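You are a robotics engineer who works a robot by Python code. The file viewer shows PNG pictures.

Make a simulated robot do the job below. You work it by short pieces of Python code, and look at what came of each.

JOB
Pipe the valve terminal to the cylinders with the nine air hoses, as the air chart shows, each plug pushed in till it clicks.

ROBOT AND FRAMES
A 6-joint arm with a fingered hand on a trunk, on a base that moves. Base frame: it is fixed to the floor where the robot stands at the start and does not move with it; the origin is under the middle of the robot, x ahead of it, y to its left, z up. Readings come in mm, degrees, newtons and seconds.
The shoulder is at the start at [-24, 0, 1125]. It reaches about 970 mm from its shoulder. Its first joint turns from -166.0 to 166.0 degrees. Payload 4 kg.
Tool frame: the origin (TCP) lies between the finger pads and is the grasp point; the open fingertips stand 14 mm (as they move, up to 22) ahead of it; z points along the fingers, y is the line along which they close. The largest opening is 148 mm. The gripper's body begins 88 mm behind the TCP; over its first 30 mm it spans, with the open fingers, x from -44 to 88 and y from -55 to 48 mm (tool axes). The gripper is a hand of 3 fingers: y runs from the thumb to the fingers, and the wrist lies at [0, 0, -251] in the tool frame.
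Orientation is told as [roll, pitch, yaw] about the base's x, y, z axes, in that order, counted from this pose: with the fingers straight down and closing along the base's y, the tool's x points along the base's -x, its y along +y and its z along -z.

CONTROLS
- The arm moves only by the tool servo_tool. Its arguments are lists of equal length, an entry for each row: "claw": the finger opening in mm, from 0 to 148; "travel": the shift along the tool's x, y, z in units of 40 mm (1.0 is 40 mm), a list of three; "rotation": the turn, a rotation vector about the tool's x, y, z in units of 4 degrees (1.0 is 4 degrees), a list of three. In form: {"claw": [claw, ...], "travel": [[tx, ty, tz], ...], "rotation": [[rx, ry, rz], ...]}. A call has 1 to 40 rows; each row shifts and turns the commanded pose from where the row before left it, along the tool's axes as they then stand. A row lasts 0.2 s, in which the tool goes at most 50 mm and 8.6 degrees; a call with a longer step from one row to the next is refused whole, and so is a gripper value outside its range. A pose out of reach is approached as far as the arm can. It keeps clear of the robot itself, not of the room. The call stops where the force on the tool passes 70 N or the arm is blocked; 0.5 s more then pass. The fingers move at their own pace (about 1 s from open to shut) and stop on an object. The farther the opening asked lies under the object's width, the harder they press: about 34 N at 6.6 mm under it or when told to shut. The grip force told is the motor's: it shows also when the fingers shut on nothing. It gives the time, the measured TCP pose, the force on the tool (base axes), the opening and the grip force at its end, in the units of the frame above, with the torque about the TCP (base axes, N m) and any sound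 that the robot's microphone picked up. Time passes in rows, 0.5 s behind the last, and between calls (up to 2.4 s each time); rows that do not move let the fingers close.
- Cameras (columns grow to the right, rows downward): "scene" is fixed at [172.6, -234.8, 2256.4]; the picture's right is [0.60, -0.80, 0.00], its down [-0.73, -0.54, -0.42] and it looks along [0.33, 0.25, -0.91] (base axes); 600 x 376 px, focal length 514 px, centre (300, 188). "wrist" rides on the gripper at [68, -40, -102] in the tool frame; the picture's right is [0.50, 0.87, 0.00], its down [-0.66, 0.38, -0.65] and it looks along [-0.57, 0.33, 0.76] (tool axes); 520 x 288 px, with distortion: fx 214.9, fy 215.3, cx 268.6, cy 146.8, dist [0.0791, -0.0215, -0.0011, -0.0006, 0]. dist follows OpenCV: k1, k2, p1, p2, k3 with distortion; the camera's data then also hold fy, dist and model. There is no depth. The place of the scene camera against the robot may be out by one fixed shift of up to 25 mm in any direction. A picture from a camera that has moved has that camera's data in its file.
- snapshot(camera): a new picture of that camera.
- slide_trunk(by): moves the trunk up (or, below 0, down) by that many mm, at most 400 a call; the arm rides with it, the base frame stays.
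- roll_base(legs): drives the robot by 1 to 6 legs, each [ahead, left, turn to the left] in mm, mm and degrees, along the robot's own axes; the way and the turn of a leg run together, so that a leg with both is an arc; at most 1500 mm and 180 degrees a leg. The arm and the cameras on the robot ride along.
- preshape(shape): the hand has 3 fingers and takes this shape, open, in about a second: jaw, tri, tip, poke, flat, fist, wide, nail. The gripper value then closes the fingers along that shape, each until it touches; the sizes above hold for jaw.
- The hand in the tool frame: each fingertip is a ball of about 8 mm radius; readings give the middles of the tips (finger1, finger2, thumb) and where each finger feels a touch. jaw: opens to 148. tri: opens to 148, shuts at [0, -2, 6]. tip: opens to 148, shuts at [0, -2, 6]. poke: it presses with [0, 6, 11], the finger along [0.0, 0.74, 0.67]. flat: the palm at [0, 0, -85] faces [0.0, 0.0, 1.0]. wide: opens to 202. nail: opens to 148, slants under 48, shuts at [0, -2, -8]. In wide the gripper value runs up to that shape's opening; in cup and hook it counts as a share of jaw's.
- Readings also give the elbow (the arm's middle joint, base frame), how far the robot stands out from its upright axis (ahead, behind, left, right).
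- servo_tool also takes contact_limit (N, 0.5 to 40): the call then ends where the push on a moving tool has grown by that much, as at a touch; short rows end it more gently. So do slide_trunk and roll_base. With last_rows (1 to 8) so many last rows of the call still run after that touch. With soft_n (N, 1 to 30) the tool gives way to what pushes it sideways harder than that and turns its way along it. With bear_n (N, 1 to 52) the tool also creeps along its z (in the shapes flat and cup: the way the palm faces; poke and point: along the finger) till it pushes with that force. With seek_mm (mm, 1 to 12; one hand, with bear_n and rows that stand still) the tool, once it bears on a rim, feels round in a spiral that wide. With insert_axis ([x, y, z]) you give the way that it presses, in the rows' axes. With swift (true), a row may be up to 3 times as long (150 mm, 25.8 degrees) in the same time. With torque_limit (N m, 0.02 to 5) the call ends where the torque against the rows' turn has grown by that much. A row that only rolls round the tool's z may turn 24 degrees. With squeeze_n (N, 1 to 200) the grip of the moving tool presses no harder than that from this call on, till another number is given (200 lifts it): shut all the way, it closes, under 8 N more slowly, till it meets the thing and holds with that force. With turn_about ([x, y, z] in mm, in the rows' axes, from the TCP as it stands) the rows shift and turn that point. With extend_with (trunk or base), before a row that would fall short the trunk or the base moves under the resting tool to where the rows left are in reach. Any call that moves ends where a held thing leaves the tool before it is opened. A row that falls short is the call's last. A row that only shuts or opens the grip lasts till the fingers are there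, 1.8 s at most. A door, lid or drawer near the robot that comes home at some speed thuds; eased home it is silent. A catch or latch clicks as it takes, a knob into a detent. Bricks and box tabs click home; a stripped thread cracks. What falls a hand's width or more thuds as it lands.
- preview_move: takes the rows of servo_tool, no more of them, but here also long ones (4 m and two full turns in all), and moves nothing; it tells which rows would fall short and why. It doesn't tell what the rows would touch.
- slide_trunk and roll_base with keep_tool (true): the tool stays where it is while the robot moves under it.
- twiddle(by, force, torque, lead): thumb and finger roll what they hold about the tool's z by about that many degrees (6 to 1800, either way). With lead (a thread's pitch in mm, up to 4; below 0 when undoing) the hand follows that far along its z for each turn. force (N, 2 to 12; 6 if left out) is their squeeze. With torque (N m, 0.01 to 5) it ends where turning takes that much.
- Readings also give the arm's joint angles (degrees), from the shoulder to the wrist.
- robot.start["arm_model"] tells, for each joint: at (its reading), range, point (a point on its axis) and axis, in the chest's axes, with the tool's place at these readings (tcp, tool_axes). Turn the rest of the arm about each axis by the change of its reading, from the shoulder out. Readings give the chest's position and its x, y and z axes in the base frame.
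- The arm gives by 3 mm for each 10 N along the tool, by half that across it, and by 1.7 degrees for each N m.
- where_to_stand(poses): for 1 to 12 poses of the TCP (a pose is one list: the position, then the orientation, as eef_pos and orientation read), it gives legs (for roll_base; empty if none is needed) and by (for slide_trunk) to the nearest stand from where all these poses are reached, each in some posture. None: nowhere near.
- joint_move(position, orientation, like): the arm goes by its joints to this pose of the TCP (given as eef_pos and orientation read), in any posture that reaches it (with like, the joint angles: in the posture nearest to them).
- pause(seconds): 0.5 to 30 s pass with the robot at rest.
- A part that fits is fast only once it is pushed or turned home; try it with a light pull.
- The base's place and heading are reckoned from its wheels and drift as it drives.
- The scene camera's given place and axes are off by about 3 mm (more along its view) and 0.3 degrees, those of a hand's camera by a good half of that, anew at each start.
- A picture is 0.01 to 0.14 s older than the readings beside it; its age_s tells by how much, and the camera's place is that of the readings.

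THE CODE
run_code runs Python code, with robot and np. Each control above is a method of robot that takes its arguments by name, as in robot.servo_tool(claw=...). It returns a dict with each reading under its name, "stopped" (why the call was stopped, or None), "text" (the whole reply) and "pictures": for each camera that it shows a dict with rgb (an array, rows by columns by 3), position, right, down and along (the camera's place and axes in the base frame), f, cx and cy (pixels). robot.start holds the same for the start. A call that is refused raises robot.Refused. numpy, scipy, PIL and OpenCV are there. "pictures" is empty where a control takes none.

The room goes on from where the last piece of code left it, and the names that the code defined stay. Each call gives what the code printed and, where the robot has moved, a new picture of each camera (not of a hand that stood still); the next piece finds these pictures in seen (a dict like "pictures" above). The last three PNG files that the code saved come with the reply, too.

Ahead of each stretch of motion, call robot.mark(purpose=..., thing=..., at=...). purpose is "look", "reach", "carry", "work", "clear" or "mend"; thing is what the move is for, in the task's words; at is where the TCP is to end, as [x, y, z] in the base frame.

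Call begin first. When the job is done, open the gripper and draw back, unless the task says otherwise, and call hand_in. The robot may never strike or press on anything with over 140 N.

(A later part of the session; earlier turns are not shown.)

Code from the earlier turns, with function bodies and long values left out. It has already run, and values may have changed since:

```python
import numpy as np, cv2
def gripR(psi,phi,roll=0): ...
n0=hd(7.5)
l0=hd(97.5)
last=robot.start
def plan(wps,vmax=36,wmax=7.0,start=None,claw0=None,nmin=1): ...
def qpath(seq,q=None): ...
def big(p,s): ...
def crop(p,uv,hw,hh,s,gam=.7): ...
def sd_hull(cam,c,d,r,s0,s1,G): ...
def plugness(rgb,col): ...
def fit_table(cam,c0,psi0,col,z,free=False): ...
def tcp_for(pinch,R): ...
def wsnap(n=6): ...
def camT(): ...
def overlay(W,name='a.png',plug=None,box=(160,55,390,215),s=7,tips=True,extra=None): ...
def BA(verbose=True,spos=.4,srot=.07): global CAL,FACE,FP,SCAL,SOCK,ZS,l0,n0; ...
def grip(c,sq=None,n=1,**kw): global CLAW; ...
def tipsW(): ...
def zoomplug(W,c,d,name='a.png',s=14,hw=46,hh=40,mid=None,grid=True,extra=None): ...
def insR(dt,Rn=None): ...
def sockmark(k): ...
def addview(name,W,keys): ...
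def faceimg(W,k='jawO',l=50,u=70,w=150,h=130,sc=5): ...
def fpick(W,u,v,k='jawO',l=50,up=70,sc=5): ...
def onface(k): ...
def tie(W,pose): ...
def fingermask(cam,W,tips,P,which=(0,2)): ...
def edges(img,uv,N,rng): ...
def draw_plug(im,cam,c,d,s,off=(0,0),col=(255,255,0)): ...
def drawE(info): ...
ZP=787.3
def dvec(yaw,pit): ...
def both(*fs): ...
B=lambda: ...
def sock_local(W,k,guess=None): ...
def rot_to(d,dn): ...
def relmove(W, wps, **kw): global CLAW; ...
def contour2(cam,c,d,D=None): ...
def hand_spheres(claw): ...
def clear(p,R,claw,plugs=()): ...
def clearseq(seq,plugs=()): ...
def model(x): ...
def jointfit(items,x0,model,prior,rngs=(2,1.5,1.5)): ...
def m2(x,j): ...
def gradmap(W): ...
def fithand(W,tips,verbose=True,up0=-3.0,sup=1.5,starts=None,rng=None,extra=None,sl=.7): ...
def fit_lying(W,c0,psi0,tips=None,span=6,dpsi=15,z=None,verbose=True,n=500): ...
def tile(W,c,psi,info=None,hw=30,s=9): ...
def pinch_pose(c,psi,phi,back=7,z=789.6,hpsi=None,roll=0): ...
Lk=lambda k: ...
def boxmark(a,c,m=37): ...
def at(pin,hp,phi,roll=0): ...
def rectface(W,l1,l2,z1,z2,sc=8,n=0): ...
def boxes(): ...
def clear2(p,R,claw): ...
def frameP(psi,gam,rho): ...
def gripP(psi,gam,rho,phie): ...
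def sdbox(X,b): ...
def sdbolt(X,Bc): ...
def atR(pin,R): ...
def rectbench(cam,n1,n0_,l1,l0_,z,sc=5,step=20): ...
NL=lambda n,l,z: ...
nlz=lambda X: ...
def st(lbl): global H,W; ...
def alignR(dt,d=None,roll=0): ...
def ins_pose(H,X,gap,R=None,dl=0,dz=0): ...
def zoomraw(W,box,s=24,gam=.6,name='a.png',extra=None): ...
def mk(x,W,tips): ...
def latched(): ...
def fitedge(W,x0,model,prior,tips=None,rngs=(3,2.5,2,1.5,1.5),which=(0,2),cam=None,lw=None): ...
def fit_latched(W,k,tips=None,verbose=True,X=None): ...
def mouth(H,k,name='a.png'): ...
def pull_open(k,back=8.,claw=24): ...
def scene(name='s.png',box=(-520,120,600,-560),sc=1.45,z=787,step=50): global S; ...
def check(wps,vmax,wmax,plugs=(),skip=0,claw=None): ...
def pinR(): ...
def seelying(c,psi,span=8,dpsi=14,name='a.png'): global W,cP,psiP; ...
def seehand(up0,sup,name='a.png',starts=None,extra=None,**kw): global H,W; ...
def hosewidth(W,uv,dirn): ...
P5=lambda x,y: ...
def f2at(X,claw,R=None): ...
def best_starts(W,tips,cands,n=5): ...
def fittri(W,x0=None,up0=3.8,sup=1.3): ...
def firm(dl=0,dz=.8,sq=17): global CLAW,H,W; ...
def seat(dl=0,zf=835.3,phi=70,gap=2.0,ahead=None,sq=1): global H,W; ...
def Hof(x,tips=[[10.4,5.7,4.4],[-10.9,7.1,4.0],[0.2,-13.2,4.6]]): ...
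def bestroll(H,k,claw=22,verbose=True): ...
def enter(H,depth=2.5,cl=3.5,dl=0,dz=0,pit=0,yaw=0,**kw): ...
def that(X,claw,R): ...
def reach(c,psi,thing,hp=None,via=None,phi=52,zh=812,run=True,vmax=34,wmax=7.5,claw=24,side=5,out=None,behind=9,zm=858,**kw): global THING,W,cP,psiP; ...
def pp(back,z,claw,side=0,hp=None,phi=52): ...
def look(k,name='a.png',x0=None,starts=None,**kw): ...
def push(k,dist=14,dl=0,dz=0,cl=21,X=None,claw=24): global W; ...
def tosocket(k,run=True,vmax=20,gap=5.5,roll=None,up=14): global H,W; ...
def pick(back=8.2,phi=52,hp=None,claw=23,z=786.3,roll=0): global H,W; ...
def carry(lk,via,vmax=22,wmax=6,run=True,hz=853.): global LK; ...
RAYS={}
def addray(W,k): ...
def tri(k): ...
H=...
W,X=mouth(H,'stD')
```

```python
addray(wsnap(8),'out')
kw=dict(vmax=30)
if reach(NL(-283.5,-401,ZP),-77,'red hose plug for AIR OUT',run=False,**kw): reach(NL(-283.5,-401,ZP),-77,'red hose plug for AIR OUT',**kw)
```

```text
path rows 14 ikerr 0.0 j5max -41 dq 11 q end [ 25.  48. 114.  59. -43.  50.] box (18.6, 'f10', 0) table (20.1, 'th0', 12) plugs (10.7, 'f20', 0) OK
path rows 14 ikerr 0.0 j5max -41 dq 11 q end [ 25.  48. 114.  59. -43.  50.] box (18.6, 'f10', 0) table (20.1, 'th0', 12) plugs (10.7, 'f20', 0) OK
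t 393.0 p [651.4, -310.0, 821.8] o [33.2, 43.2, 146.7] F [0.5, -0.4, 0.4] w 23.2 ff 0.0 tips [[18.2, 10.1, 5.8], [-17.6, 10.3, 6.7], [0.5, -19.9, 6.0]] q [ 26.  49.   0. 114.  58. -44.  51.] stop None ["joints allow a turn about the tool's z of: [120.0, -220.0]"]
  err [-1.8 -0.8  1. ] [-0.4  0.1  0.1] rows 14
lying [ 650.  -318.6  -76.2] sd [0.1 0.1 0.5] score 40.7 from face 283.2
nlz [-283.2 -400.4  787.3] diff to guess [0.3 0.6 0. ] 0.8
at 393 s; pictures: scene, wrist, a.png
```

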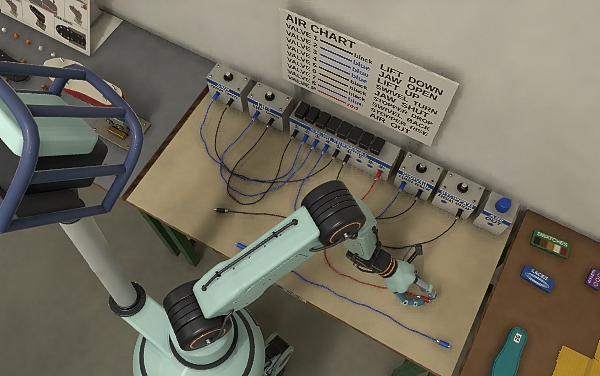

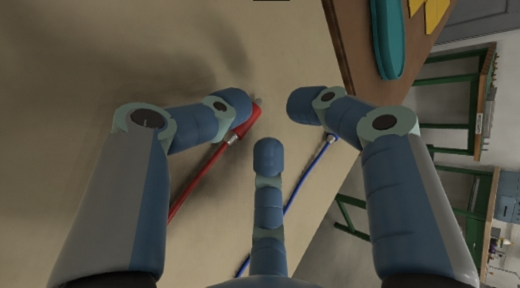

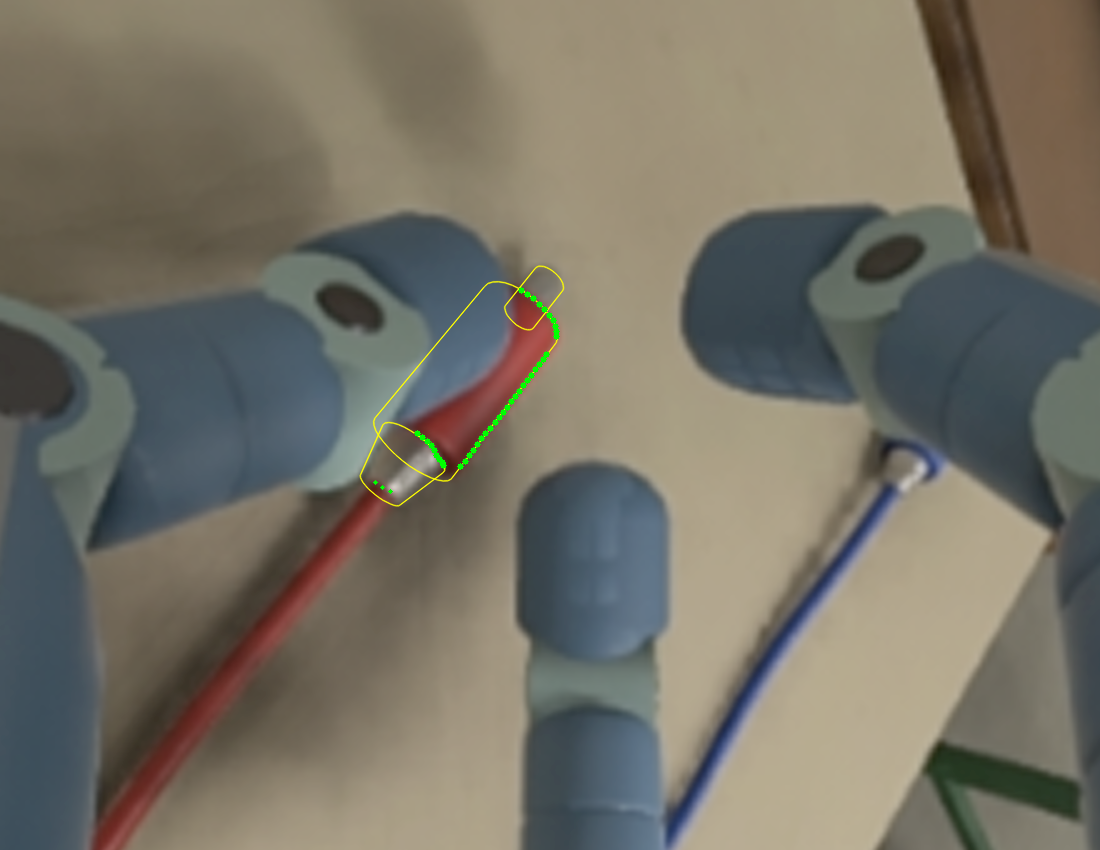

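```python
pick(back=8.4)
```

```text
box (np.float64(201.5), 'cam') plugs (np.float64(187.7), 'cam')
t 394.5 p [647.9, -311.5, 799.2] o [32.3, 43.1, 146.5] F [0.6, 0.2, 6.4] w 23.7 ff 0.0 tips [[18.2, 10.1, 5.8], [-15.7, 10.2, 4.2], [0.4, -17.9, 4.6]] q [ 26.  52.   0. 113.  55. -44.  54.] stop None ['touch: [-, [-23.7, 8.9, 11.3], [-5.3, -19.9, 14.1]]', "joints allow a turn about the tool's z of: [120.0, -220.0]"]
t 395.2 p [648.4, -311.4, 797.9] o [32.3, 42.9, 146.5] F [0.9, 0.0, 3.4] w 16.2 ff 3.4 tips [[8.4, 5.8, 4.5], [-13.1, 8.3, 4.7], [-0.4, -13.9, 5.1]] q [ 26.  52.   0. 113.  55. -44.  54.] stop None ['mean force: [1.34, 0.54, 5.82]', 'touch: [-, [-9.8, 2.3, 6.1], [-4.3, -12.0, 9.3]]', "joints allow a turn about the tool's z of: [120.0, -220.0]"]
hand fit [ahead,left,up,yaw,pitch] [ 8.6  0.  -1.5  3.2  3.3] sd [0.5 0.6 0.8 0.9 0.9] score 25.2
  plug [-284.1 -401.3  787.4] yaw,pitch [-80.7   0.1] nose [-280.7 -422.3  787.4] pair  [-297.6 -393.8  789.3] [-272.1 -391.3  789. ]
crop off (221, 73) scale 7
at 395 s; pictures: scene, wrist, a.png
```

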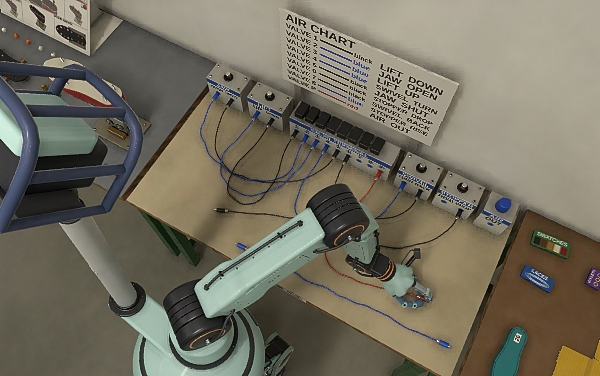

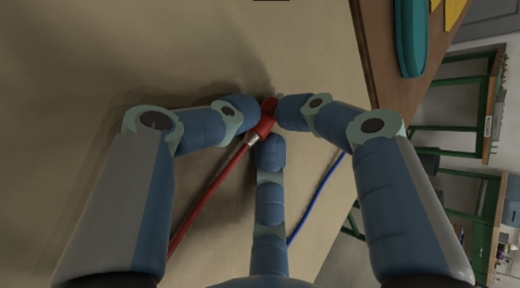

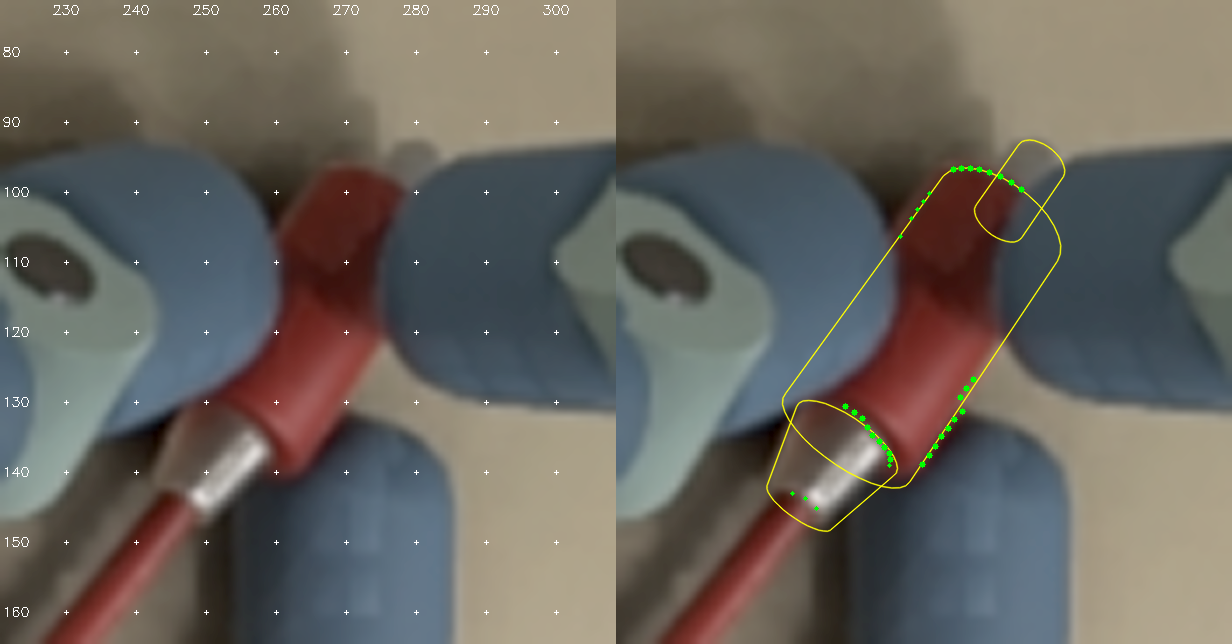

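```python
carry('stD',via=[atR(NL(-250,-394,826),gripR(-63,53)),atR(NL(-155,-392,854),gripR(-33,56)),atR(NL(-66,-387,861),gripR(-2,60))],vmax=19); scene()
```

```text
path rows 17 ikerr 0.0 j5max -39 dq 10 q end [ 39.  61.  78. -70. -47. 100.] box (16.3, 'f10', 16) table (9.6, 'f20', 0) plugs (12.2, 'f20', 16) OK
t 399.1 p [891.3, -271.5, 859.6] o [42.6, 49.8, -121.6] F [0.0, -0.6, -0.2] w 14.1 ff 1.8 tips [[8.6, 5.4, 4.1], [-12.8, 9.1, 5.7], [-0.4, -13.9, 5.1]] q [ 39.  61.   0.  78. -70. -46. 100.] stop None ['touch: [-, [-10.5, 3.5, 6.4], [-4.0, -9.5, 5.6]]', "joints allow a turn about the tool's z of: [70.0, -270.0]"]
  err [-0.8  0.2 -2.1] [0.1 0.4 0. ] rows 17
hand fit [ahead,left,up,yaw,pitch] [ 8.8 -0.1 -2.5  3.1  4.3] sd [0.5 0.5 0.8 0.8 0.9] score 24.7
  plug [ -27.7 -385.3  850.2] yaw,pitch [ 3.7 10.9] nose [  -6.9 -384.   854.2] pair  [ -35.8 -399.3  851.1] [ -36.9 -373.2  850.8]
crop off (221, 73) scale 7
at 399 s; pictures: scene, wrist, a.png, s.png
```

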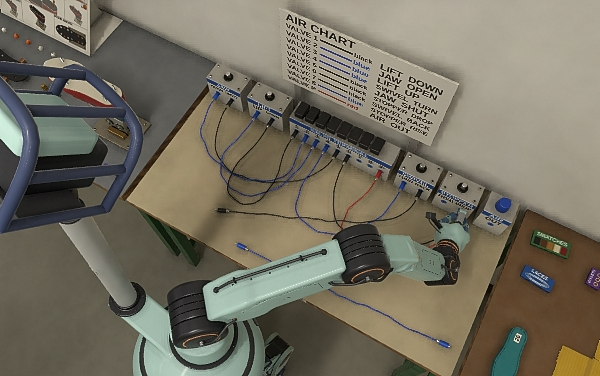

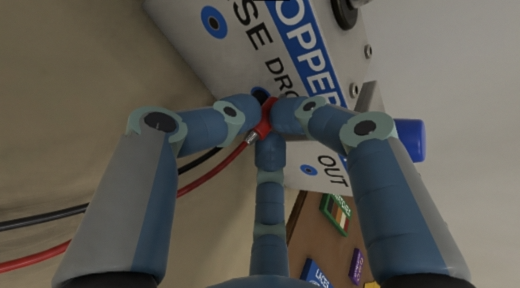

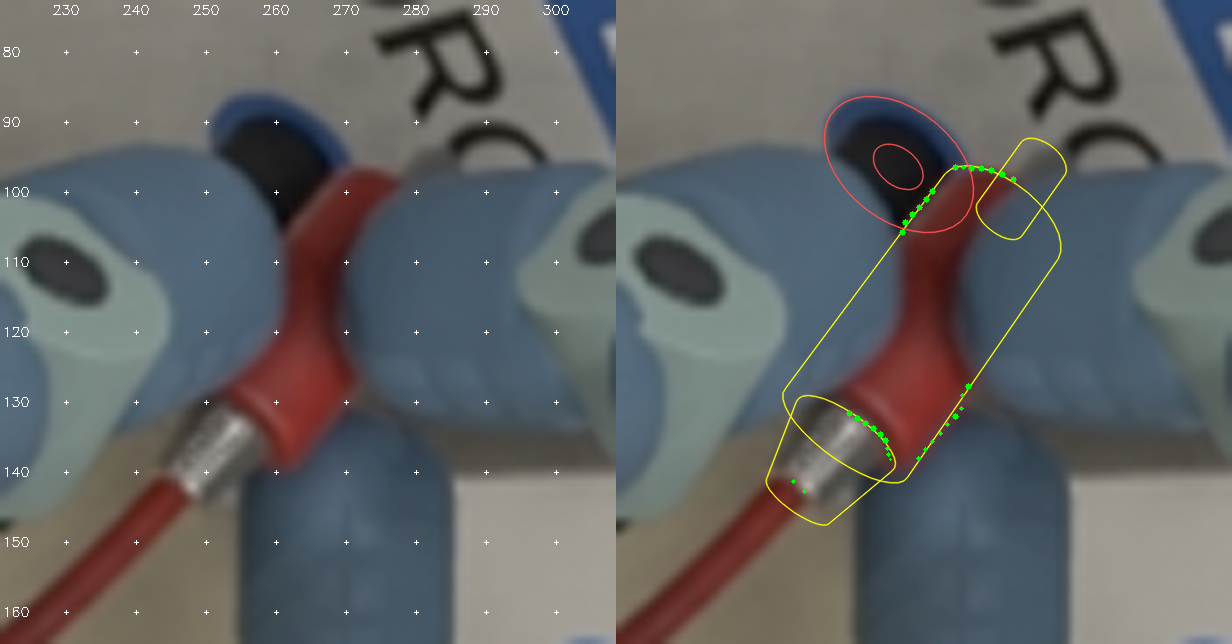

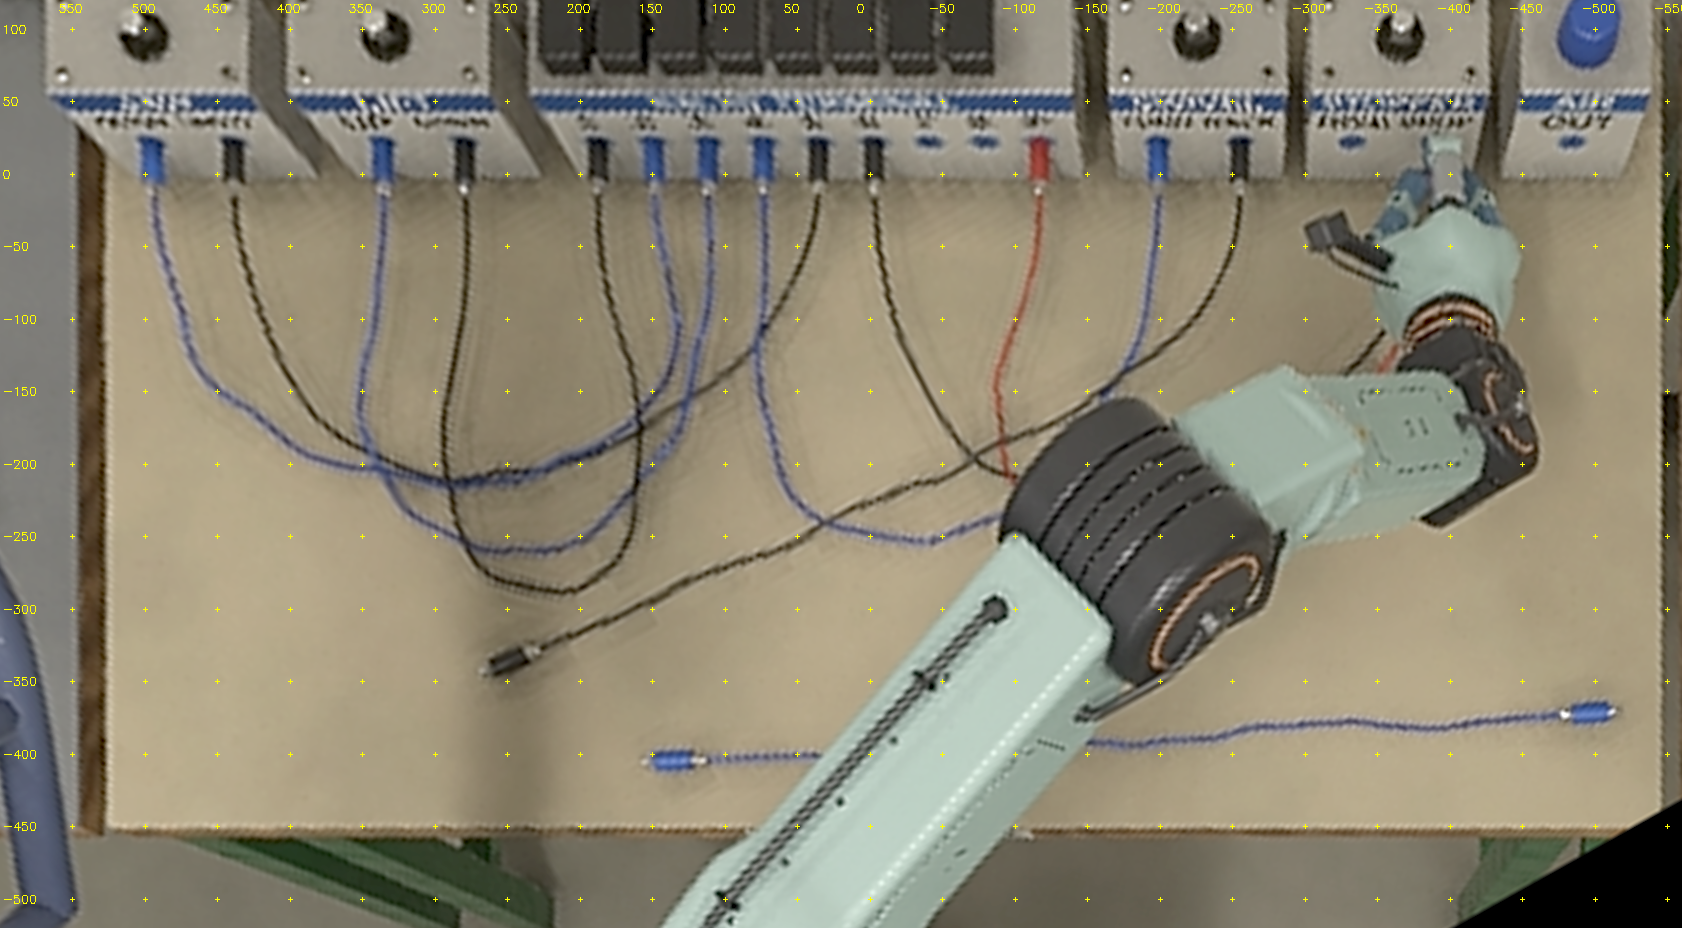

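```python
pz=seat(dl=0.0,ahead=8.2,zf=835.3)
```

```text
t 401.2 p [894.7, -271.1, 844.8] o [54.7, 54.6, -113.7] F [-1.0, 0.1, 1.8] w 15.3 ff 1.0 tips [[13.0, 7.5, 6.2], [-12.9, 7.8, 6.0], [0.0, -14.3, 5.7]] q [ 39.  66.   0.  77. -58. -54.  90.] stop None ['touch: [[8.3, 5.1, 9.4], [-7.0, 4.4, 5.5], [-0.7, -7.8, 2.3]]', "joints allow a turn about the tool's z of: [80.0, -260.0]"]
hand fit [ahead,left,up,yaw,pitch] [11.   0.1  6.  -2.9  3.2] sd [0.7 0.4 0.6 1.2 2.2] score 28.8
  plug [ -22.  -386.5  844.8] yaw,pitch [-4.2 18.6] nose [  -1.9 -388.   851.6] pair  [ -31.4 -398.4  836. ] [ -31.2 -372.8  836.1]
crop off (231, 70) scale 7
pair height 836.0
at 401 s; pictures: scene, wrist, a.png
```

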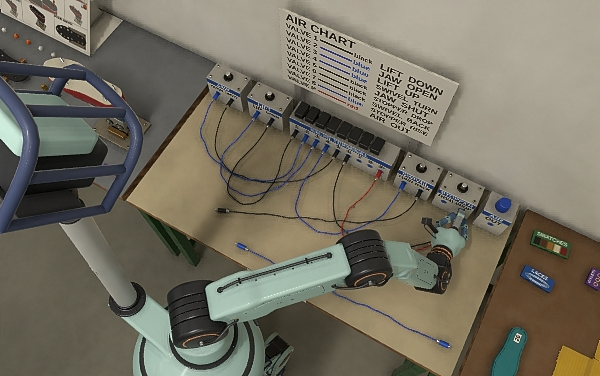

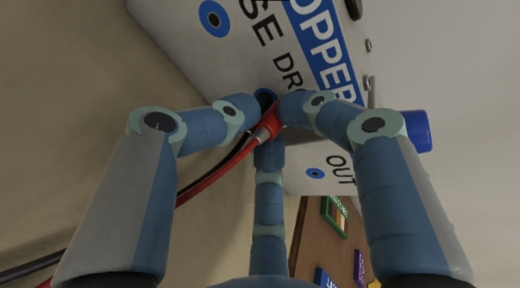

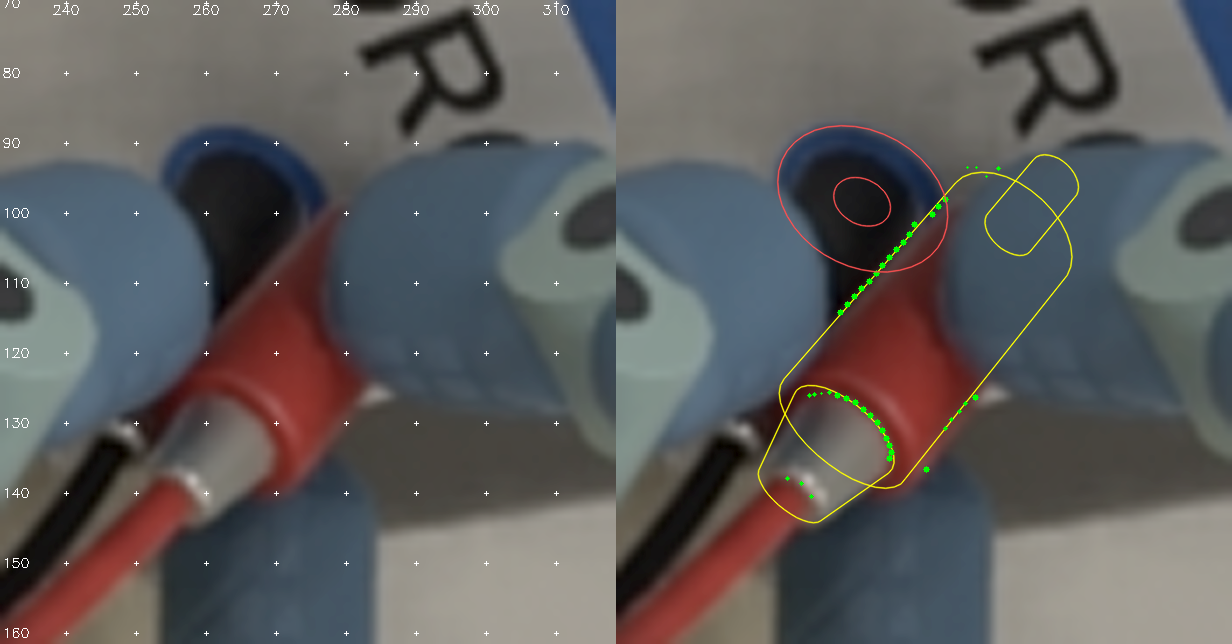

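```python
firm(dz=.5)
X,n=addray(W,'out'); print((X-SOCK['out'])@B(),n,(tri('out')-SOCK['out'])@B())
tosocket('out',run=False,vmax=17)
```

```text
t 402.1 p [896.2, -270.0, 844.7] o [54.7, 54.6, -113.8] F [1.0, 0.3, 0.2] w 14.3 ff 12.3 tips [[11.2, 4.9, 4.8], [-12.0, 6.8, 5.0], [-0.6, -12.4, 4.0]] q [ 39.  66.   0.  77. -58. -54.  90.] stop None ['touch: [[5.9, 3.0, 6.2], [-6.7, 4.1, 5.1], [-0.7, -7.4, 3.0]]', "joints allow a turn about the tool's z of: [80.0, -260.0]"]
hand fit [ahead,left,up,yaw,pitch] [  8.6  -0.    5.   -4.9 -14.4] sd [0.7 0.4 0.6 0.5 0.6] score 25.4
crop off (227, 73) scale 7
[ 2.1 -3.3 -1.3] 48 [-0.1 -0.6  0.2]
roll 0 plug room 51.8 table 31.5 box 2.8
path rows 9 ikerr 0.0 j5max -55 dq 10 q end [ 46.  83.  38. -85. -58. 118.] box (18.5, 'f10', 7) table (32.7, 'th3', 7) plugs (5.1, 'th0', 0) OK
at 402 s; pictures: scene, wrist, b.png
```

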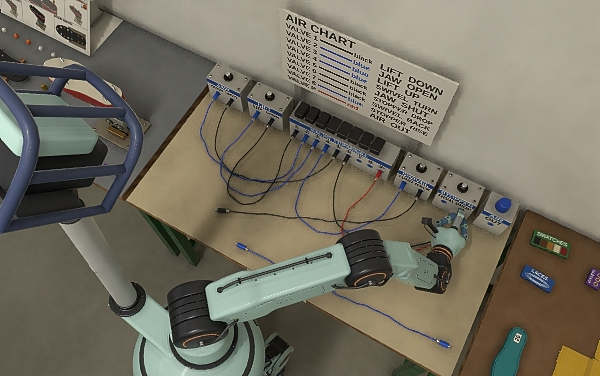

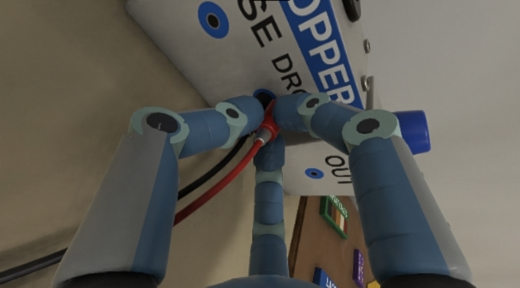

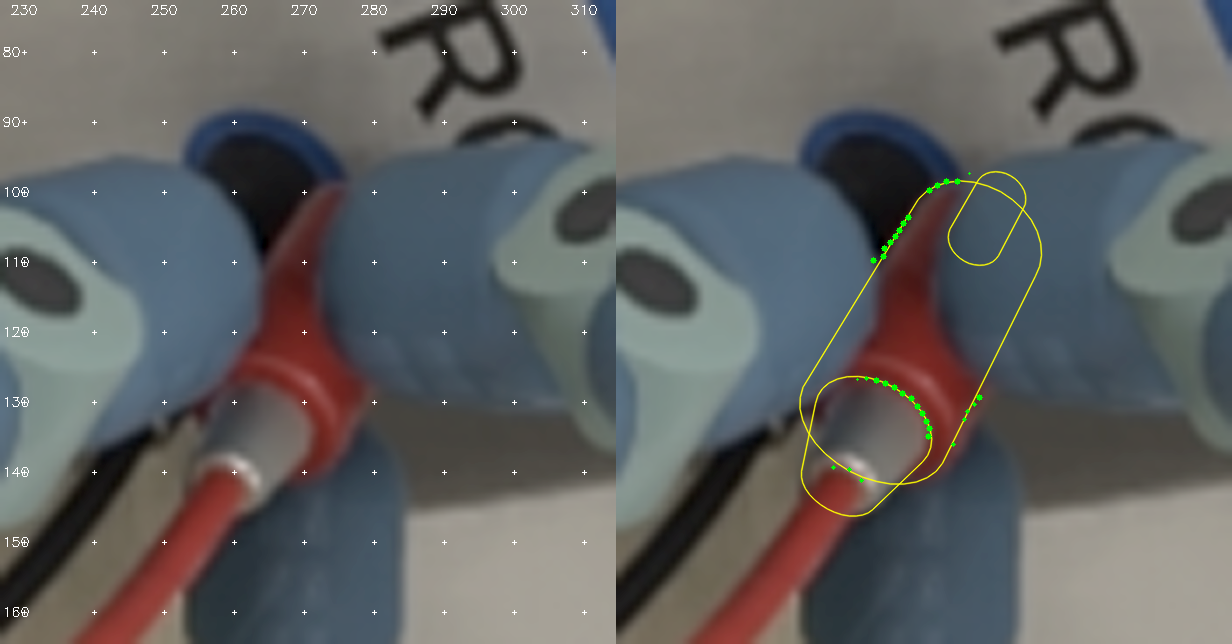

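```python
H2=Hof(H['x']+np.array([0,0,0,-2.4,-.5]),last['fingertips'])
for roll in (0,-10,-20,-30):
    R=alignR(H2['dt'],roll=roll); P,_=ins_pose(H2,SOCK['out'],-15,R); P0,_=ins_pose(H2,SOCK['out'],5.5,R)
    seq,_=plan([(P0,R),(P,R)],8,3); Q,E=qpath(seq); print(roll,Q[-1].round(),E.max(),clear(P-n0*6.5,R,24)['table'])
```

```text
0 [ 45.  88.  29. -88. -57. 125.] 4.706000125443632e-12 (np.float64(31.3), 'th3')
-10 [ 44.  82.  40. -83. -53. 108.] 8.258772376661834e-12 (np.float64(24.7), 'th3')
-20 [ 43.  79.  47. -77. -50.  92.] 2.6722171543146828e-12 (np.float64(18.5), 'th3')
-30 [ 42.  77.  53. -70. -48.  76.] 1.1343602871762154e-11 (np.float64(12.9), 'th3')
at 402 s; pictures: none, as the robot has not moved
```

```python
SOCK['out']=SOCK['out']-l0*.6
tosocket('out',vmax=17,roll=-20)
```

```text
path rows 9 ikerr 0.0 j5max -52 dq 5 q end [ 44.  77.  53. -75. -52.  88.] box (18.5, 'f10', 7) table (20.9, 'th3', 7) plugs (4.6, 'th0', 0) OK
t 404.2 p [901.6, -362.4, 832.1] o [63.4, 35.8, -99.2] F [-0.4, 0.5, -1.8] w 14.3 ff 11.7 tips [[10.3, 4.6, 5.3], [-12.0, 6.8, 5.0], [-0.6, -12.4, 4.0]] q [ 45.  77.   0.  52. -76. -52.  89.] stop None ['touch: [[6.5, 3.1, 5.5], [-6.8, 4.6, 5.4], [-1.2, -7.1, 2.9]]', "joints allow a turn about the tool's z of: [80.0, -260.0]"]
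  err [-1.9 -0.7 -0.5] [0.2 0.2 0.1] rows 9
hand fit [ahead,left,up,yaw,pitch] [  8.9  -0.5   4.6  -6.6 -15.4] sd [1.  0.6 0.8 0.6 0.6] score 27.6
crop off (236, 71) scale 9
socket local off [ 0.4  0.3 -1.2] 26 | nose - socket [-7.2 -1.2  0. ] yaw,pitch [ 0.6 -0.8]
at 404 s; pictures: scene, wrist, a.png
```

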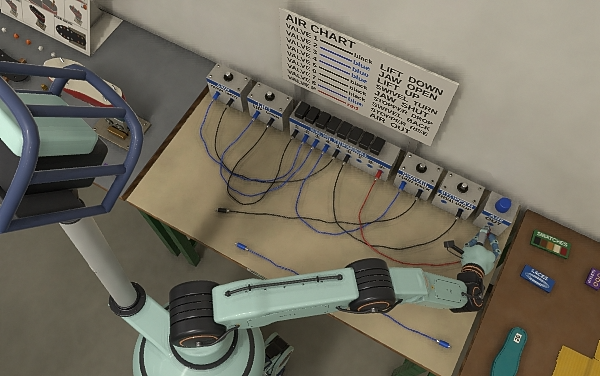

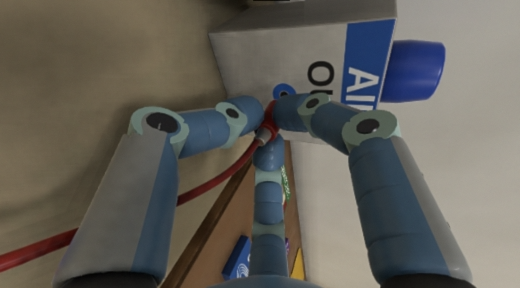

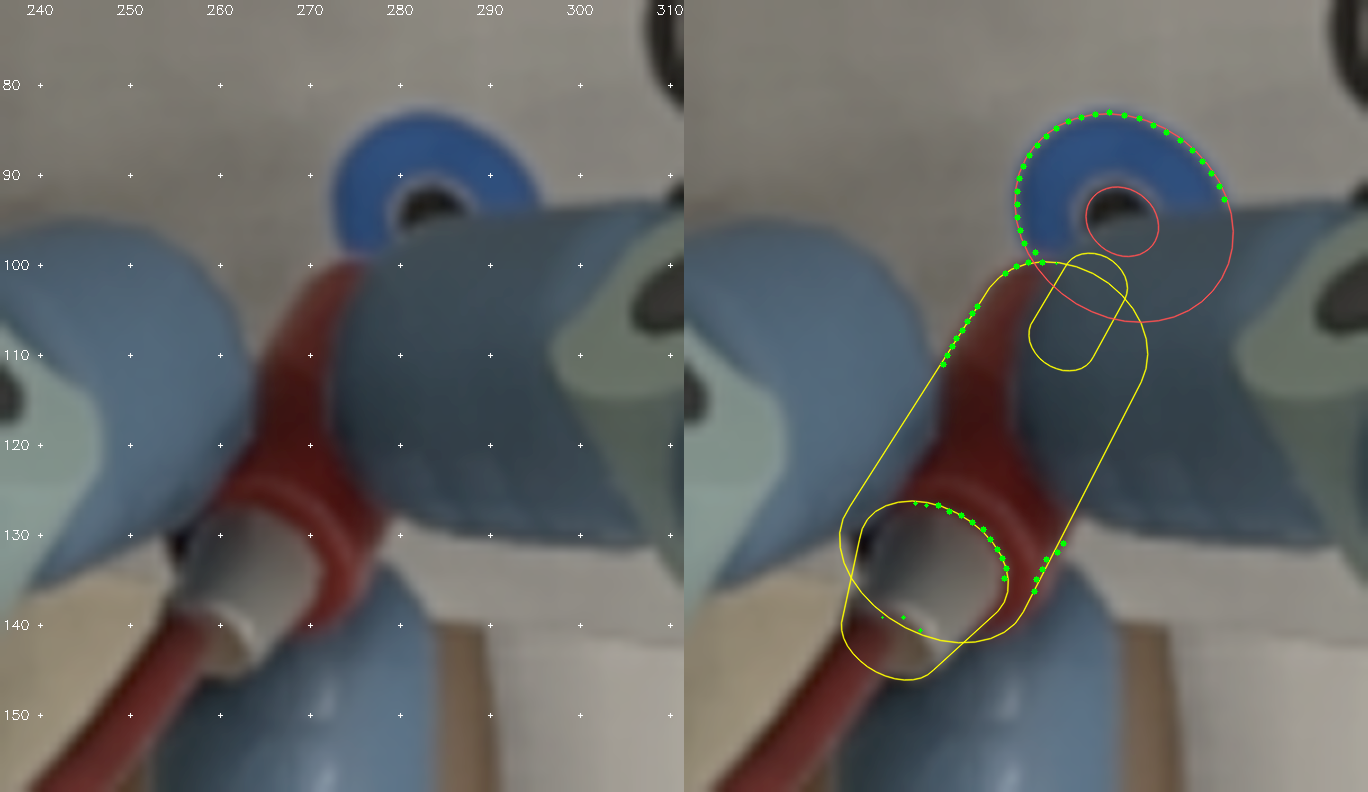

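```python
enter(H,pit=0,yaw=-.5,dl=-.2); W,X=mouth(H,'out')
```

```text
t 405.9 p [911.6, -359.8, 831.8] o [64.2, 36.0, -99.6] F [-2.8, -1.0, 0.9] w 14.4 ff 17.3 tips [[10.0, 4.2, 4.4], [-12.0, 6.1, 4.1], [-0.6, -12.4, 4.0]] q [ 44.  77.   0.  51. -74. -51.  88.] stop None ['touch: [[4.8, 4.0, 5.7], [-7.7, 4.0, 4.3], [-1.4, -7.3, 3.5]]', "joints allow a turn about the tool's z of: [80.0, -260.0]"]
nose-socket (grip assumed unchanged) [ 2.2 -0.1 -0.6] 15
at 406 s; pictures: scene, wrist, a.png
```

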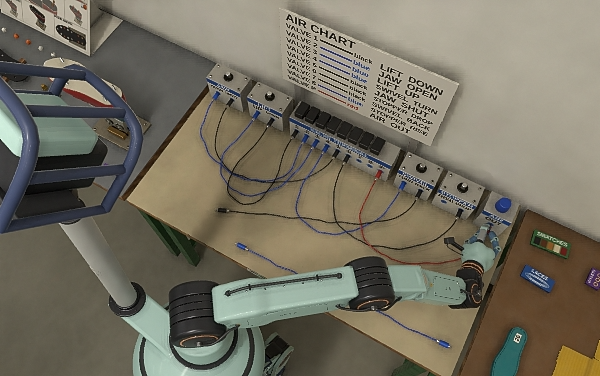

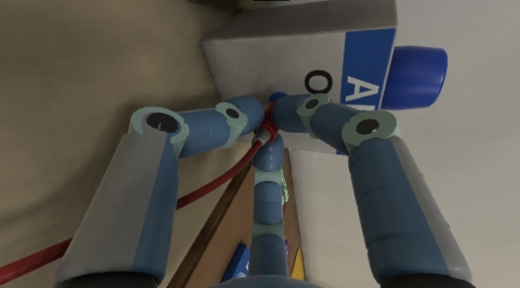

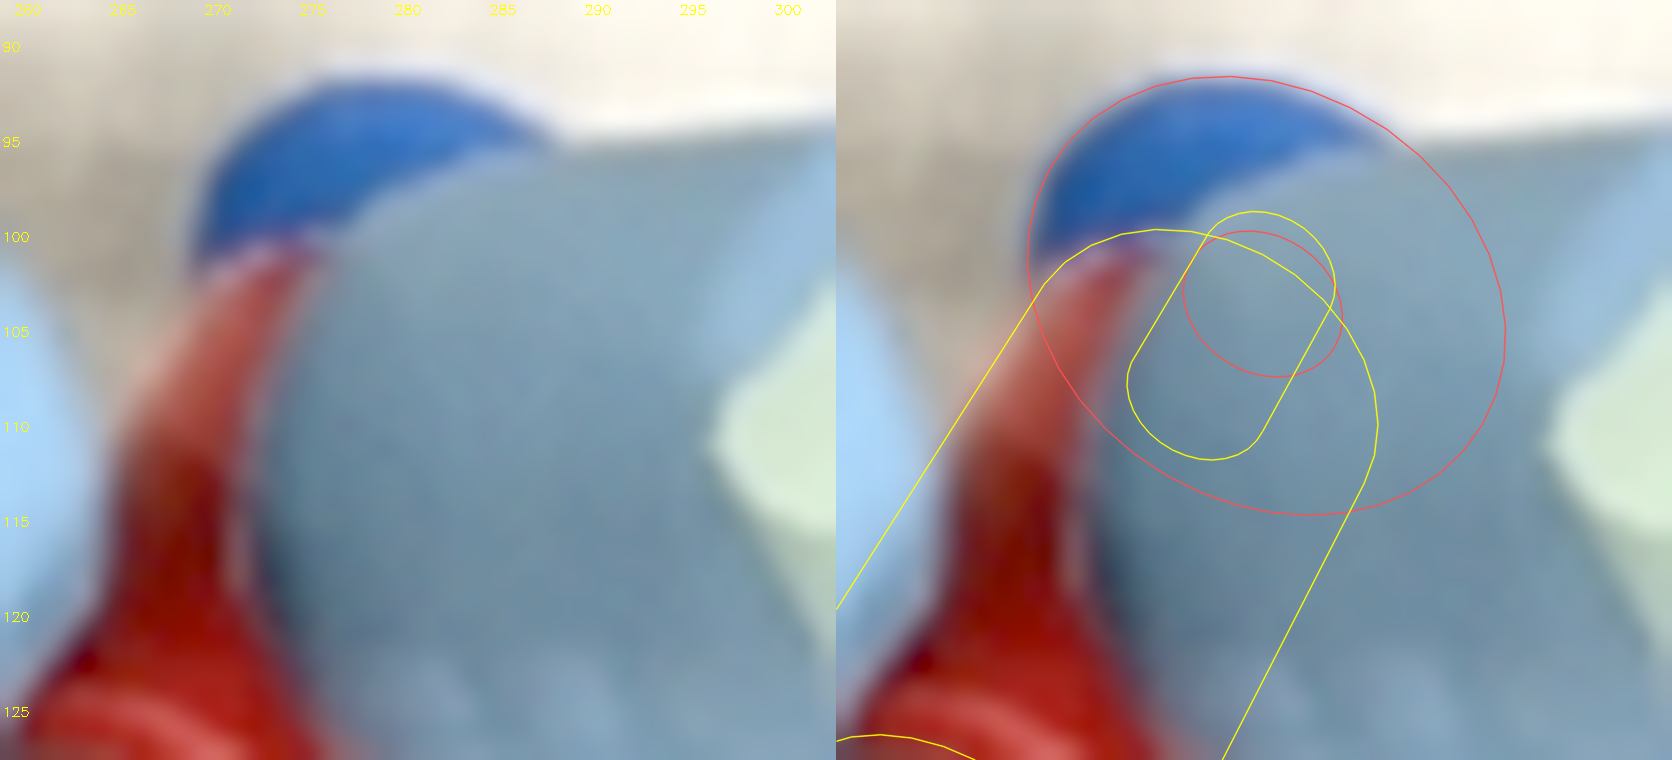

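```python
if push('out',X=X,dist=12.5,cl=19,dz=.3): scene()
```

```text
t 407.4 p [918.6, -359.8, 832.7] o [64.7, 35.8, -99.4] F [-12.3, 1.4, -0.5] w 14.6 ff 16.6 tips [[9.4, 5.4, 4.0], [-12.0, 6.1, 4.1], [-0.6, -12.4, 4.0]] q [ 43.  79.   0.  49. -74. -50.  90.] stop None ['touch: [[4.6, 4.1, 7.2], [-7.9, 2.6, 3.9], [-0.6, -7.2, 3.6]]', "joints allow a turn about the tool's z of: [80.0, -260.0]", 'heard: snap']
advanced [ 6.9 -0.9  0.9] snap True
t 408.8 p [917.2, -357.9, 832.4] o [64.7, 35.7, -99.3] F [4.8, -1.9, -0.1] w 13.9 ff 16.7 tips [[9.9, 5.2, 5.5], [-11.8, 6.5, 5.2], [-0.6, -12.4, 4.0]] q [ 43.  78.   0.  50. -74. -50.  88.] stop None ['touch: [[4.9, 3.7, 6.2], [-7.6, 4.0, 4.2], [-1.6, -7.3, 2.9]]', "joints allow a turn about the tool's z of: [80.0, -260.0]"]
pull 4.5 N, moved -1.1
t 410.5 p [916.9, -358.1, 832.5] o [64.6, 35.7, -99.4] F [-0.8, -0.4, -0.2] w 22.4 ff 0.0 tips [[15.8, 8.8, 6.2], [-17.7, 9.6, 6.1], [0.7, -19.4, 5.8]] q [ 43.  78.   0.  50. -74. -50.  88.] stop None ['mean force: [0.02, -0.06, 0.4]', "joints allow a turn about the tool's z of: [80.0, -260.0]"]
at 410 s; pictures: scene, wrist, s.png
```

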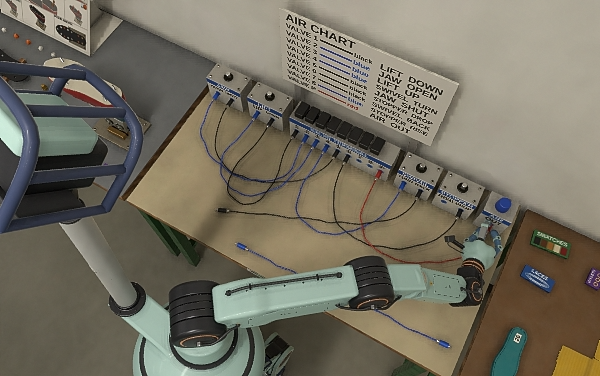

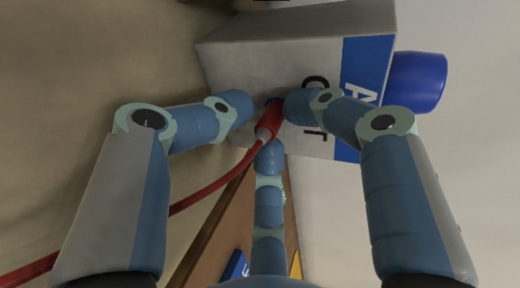

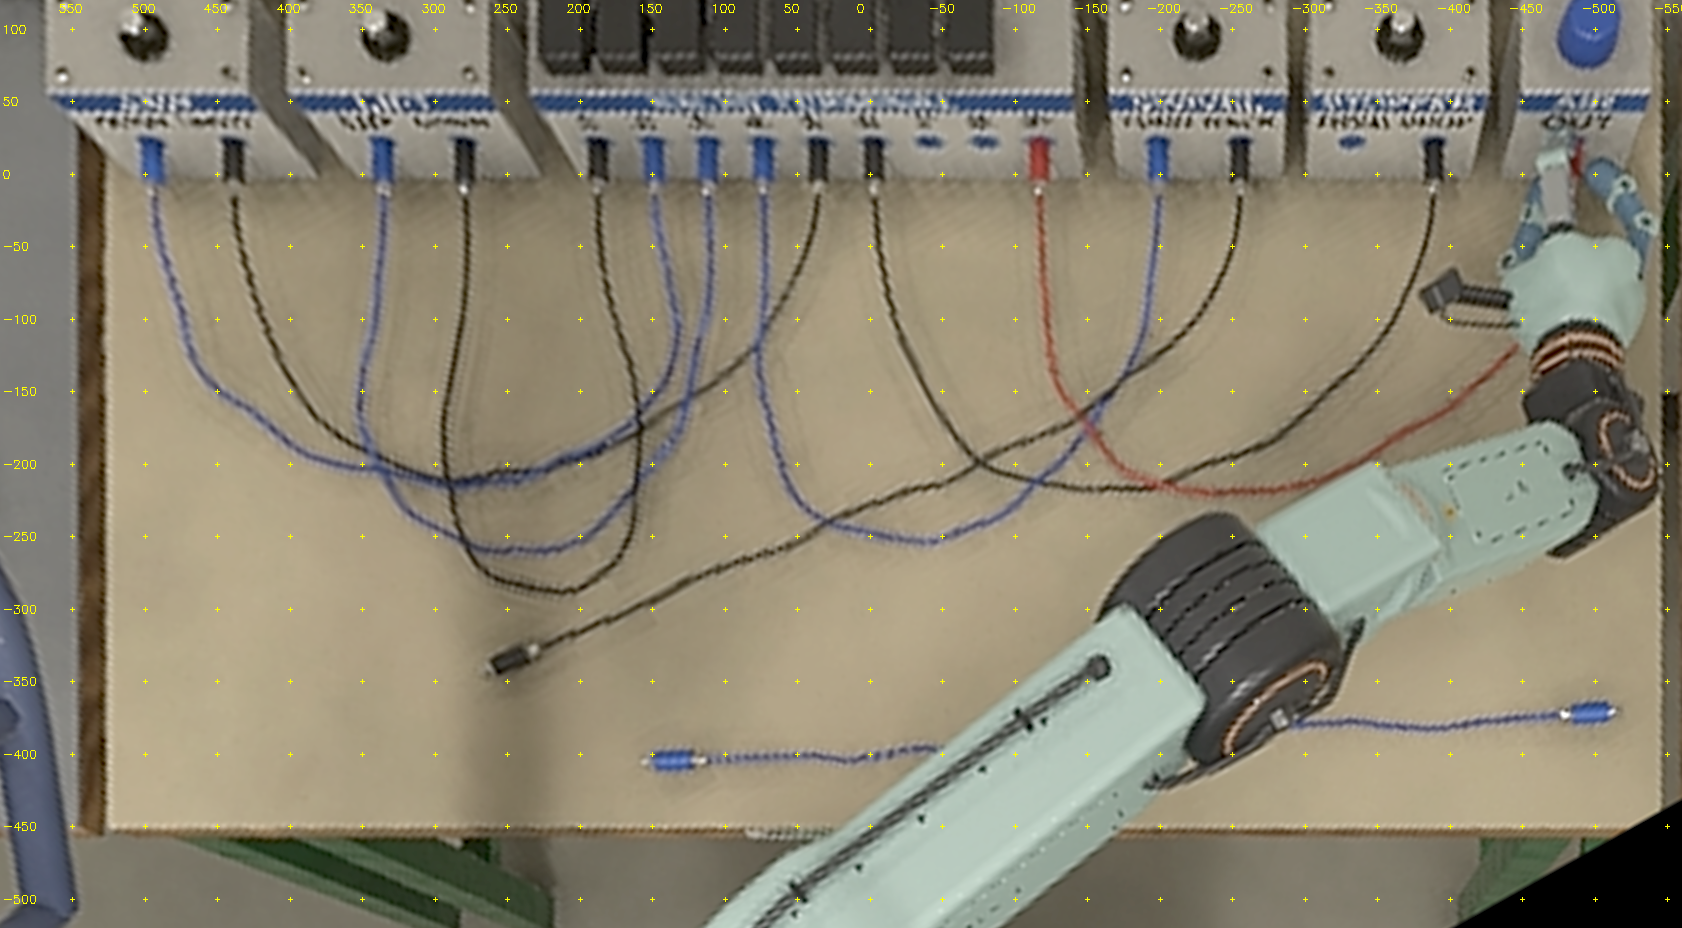

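```python
kw=dict(vmax=32,out=[(-17,1,4),(-30,8,38)])
if reach(NL(-371.5,-496,ZP),-80,'blue hose plug for STOPPER RISE',run=False,**kw): reach(NL(-371.5,-496,ZP),-80,'blue hose plug for STOPPER RISE',**kw)
```

```text
path rows 17 ikerr 0.0 j5max -37 dq 10 q end [ 41.  50. 112.  44. -40.  54.] box (19.5, 'f10', 0) table (20.1, 'th0', 16) plugs (2.6, 'f20', 0) OK
path rows 17 ikerr 0.0 j5max -37 dq 10 q end [ 41.  50. 112.  44. -40.  54.] box (19.5, 'f10', 0) table (20.1, 'th0', 16) plugs (2.6, 'f20', 0) OK
t 414.4 p [576.7, -414.6, 821.7] o [32.2, 43.0, 142.8] F [-0.3, -0.4, 0.3] w 22.5 ff 0.0 tips [[16.9, 9.1, 5.7], [-17.7, 9.6, 6.1], [0.7, -19.4, 5.8]] q [ 41.  50.   0. 113.  43. -39.  54.] stop None ["joints allow a turn about the tool's z of: [110.0, -220.0]"]
  err [-2.1  0.5  0.9] [ 0.3 -0.2 -0.1] rows 17
lying [ 574.4 -426.4  -79.1] sd [0.1 0.1 0.5] score 44.1 from face 372.1
nlz [-372.1 -497.4  787.3] diff to guess [-0.6 -1.4  0. ] 0.9
at 414 s; pictures: scene, wrist, a.png
```

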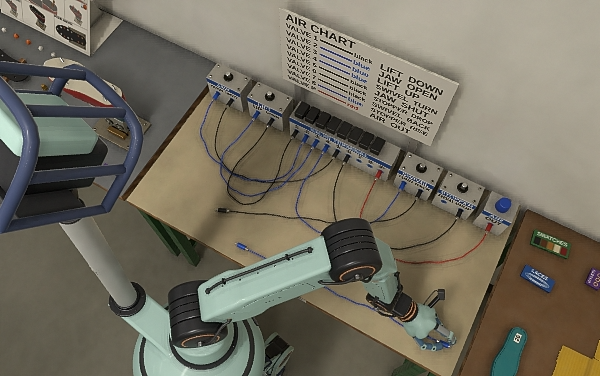

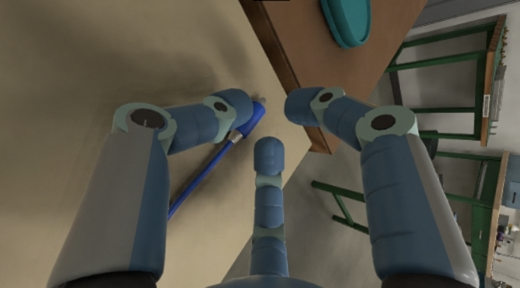

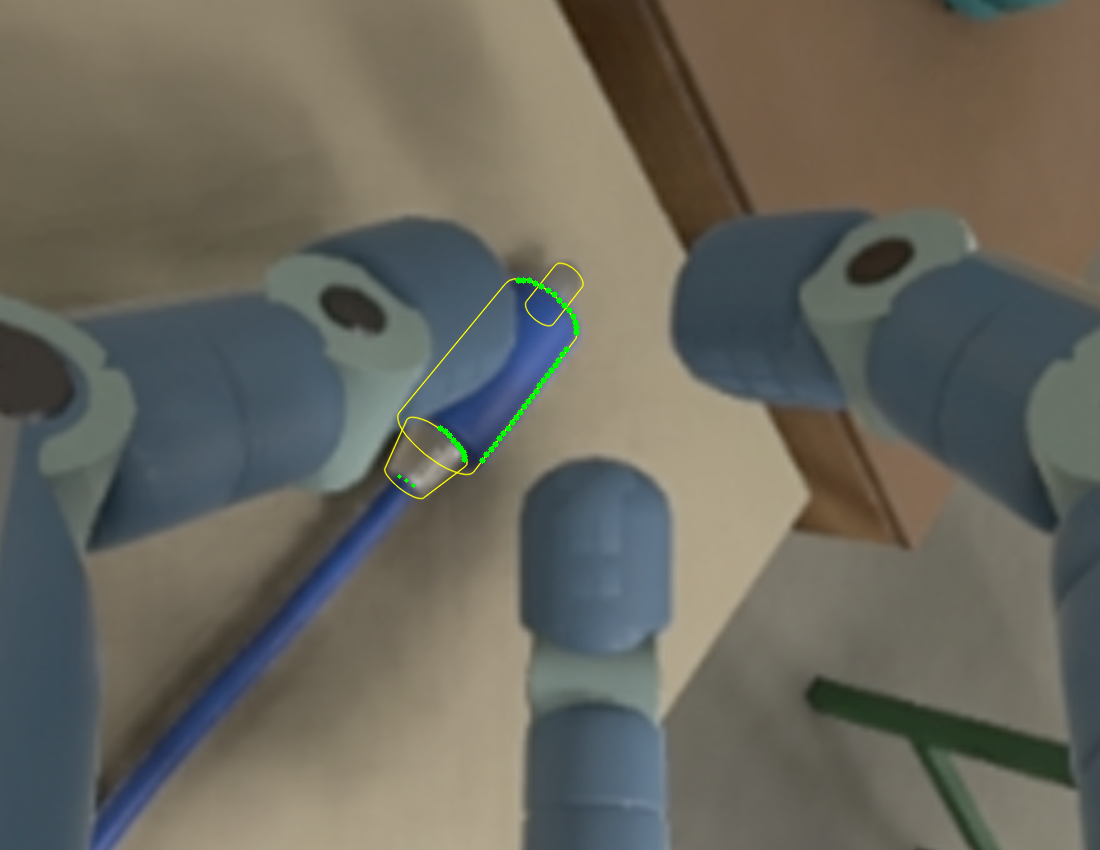

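```python
pick(back=8.4)
```

```text
box (np.float64(286.5), 'cam') plugs (np.float64(262.7), 'cam')
t 415.8 p [574.9, -418.9, 799.5] o [32.9, 43.1, 144.3] F [1.1, 0.5, 6.4] w 22.9 ff 0.0 tips [[16.9, 9.1, 5.7], [-15.4, 11.0, 5.9], [0.0, -18.3, 5.8]] q [ 42.  53.   0. 111.  40. -41.  57.] stop None ['touch: [-, [-23.6, 10.7, 11.6], [-5.1, -19.4, 14.0]]', "joints allow a turn about the tool's z of: [110.0, -230.0]"]
t 416.5 p [574.6, -419.2, 798.4] o [32.8, 43.0, 144.3] F [2.2, 0.3, 2.4] w 17.2 ff 4.2 tips [[9.6, 6.1, 4.0], [-12.1, 8.1, 5.4], [-0.3, -13.7, 4.9]] q [ 42.  53.   0. 111.  40. -41.  57.] stop None ['mean force: [1.36, 0.64, 5.06]', 'touch: [-, [-9.9, 2.8, 6.0], [-3.9, -13.0, 10.1]]', "joints allow a turn about the tool's z of: [110.0, -230.0]"]
hand fit [ahead,left,up,yaw,pitch] [ 6.2  0.5 -1.1  1.7  0.3] sd [0.7 0.8 1.  1.1 1.3] score 24.7
  plug [-370.8 -496.3  788.6] yaw,pitch [-84.8  -2.7] nose [-368.9 -517.5  787.6] pair  [-384.1 -491.5  790. ] [-359.4 -489.1  789.8]
crop off (219, 75) scale 7
at 416 s; pictures: scene, wrist, a.png
```

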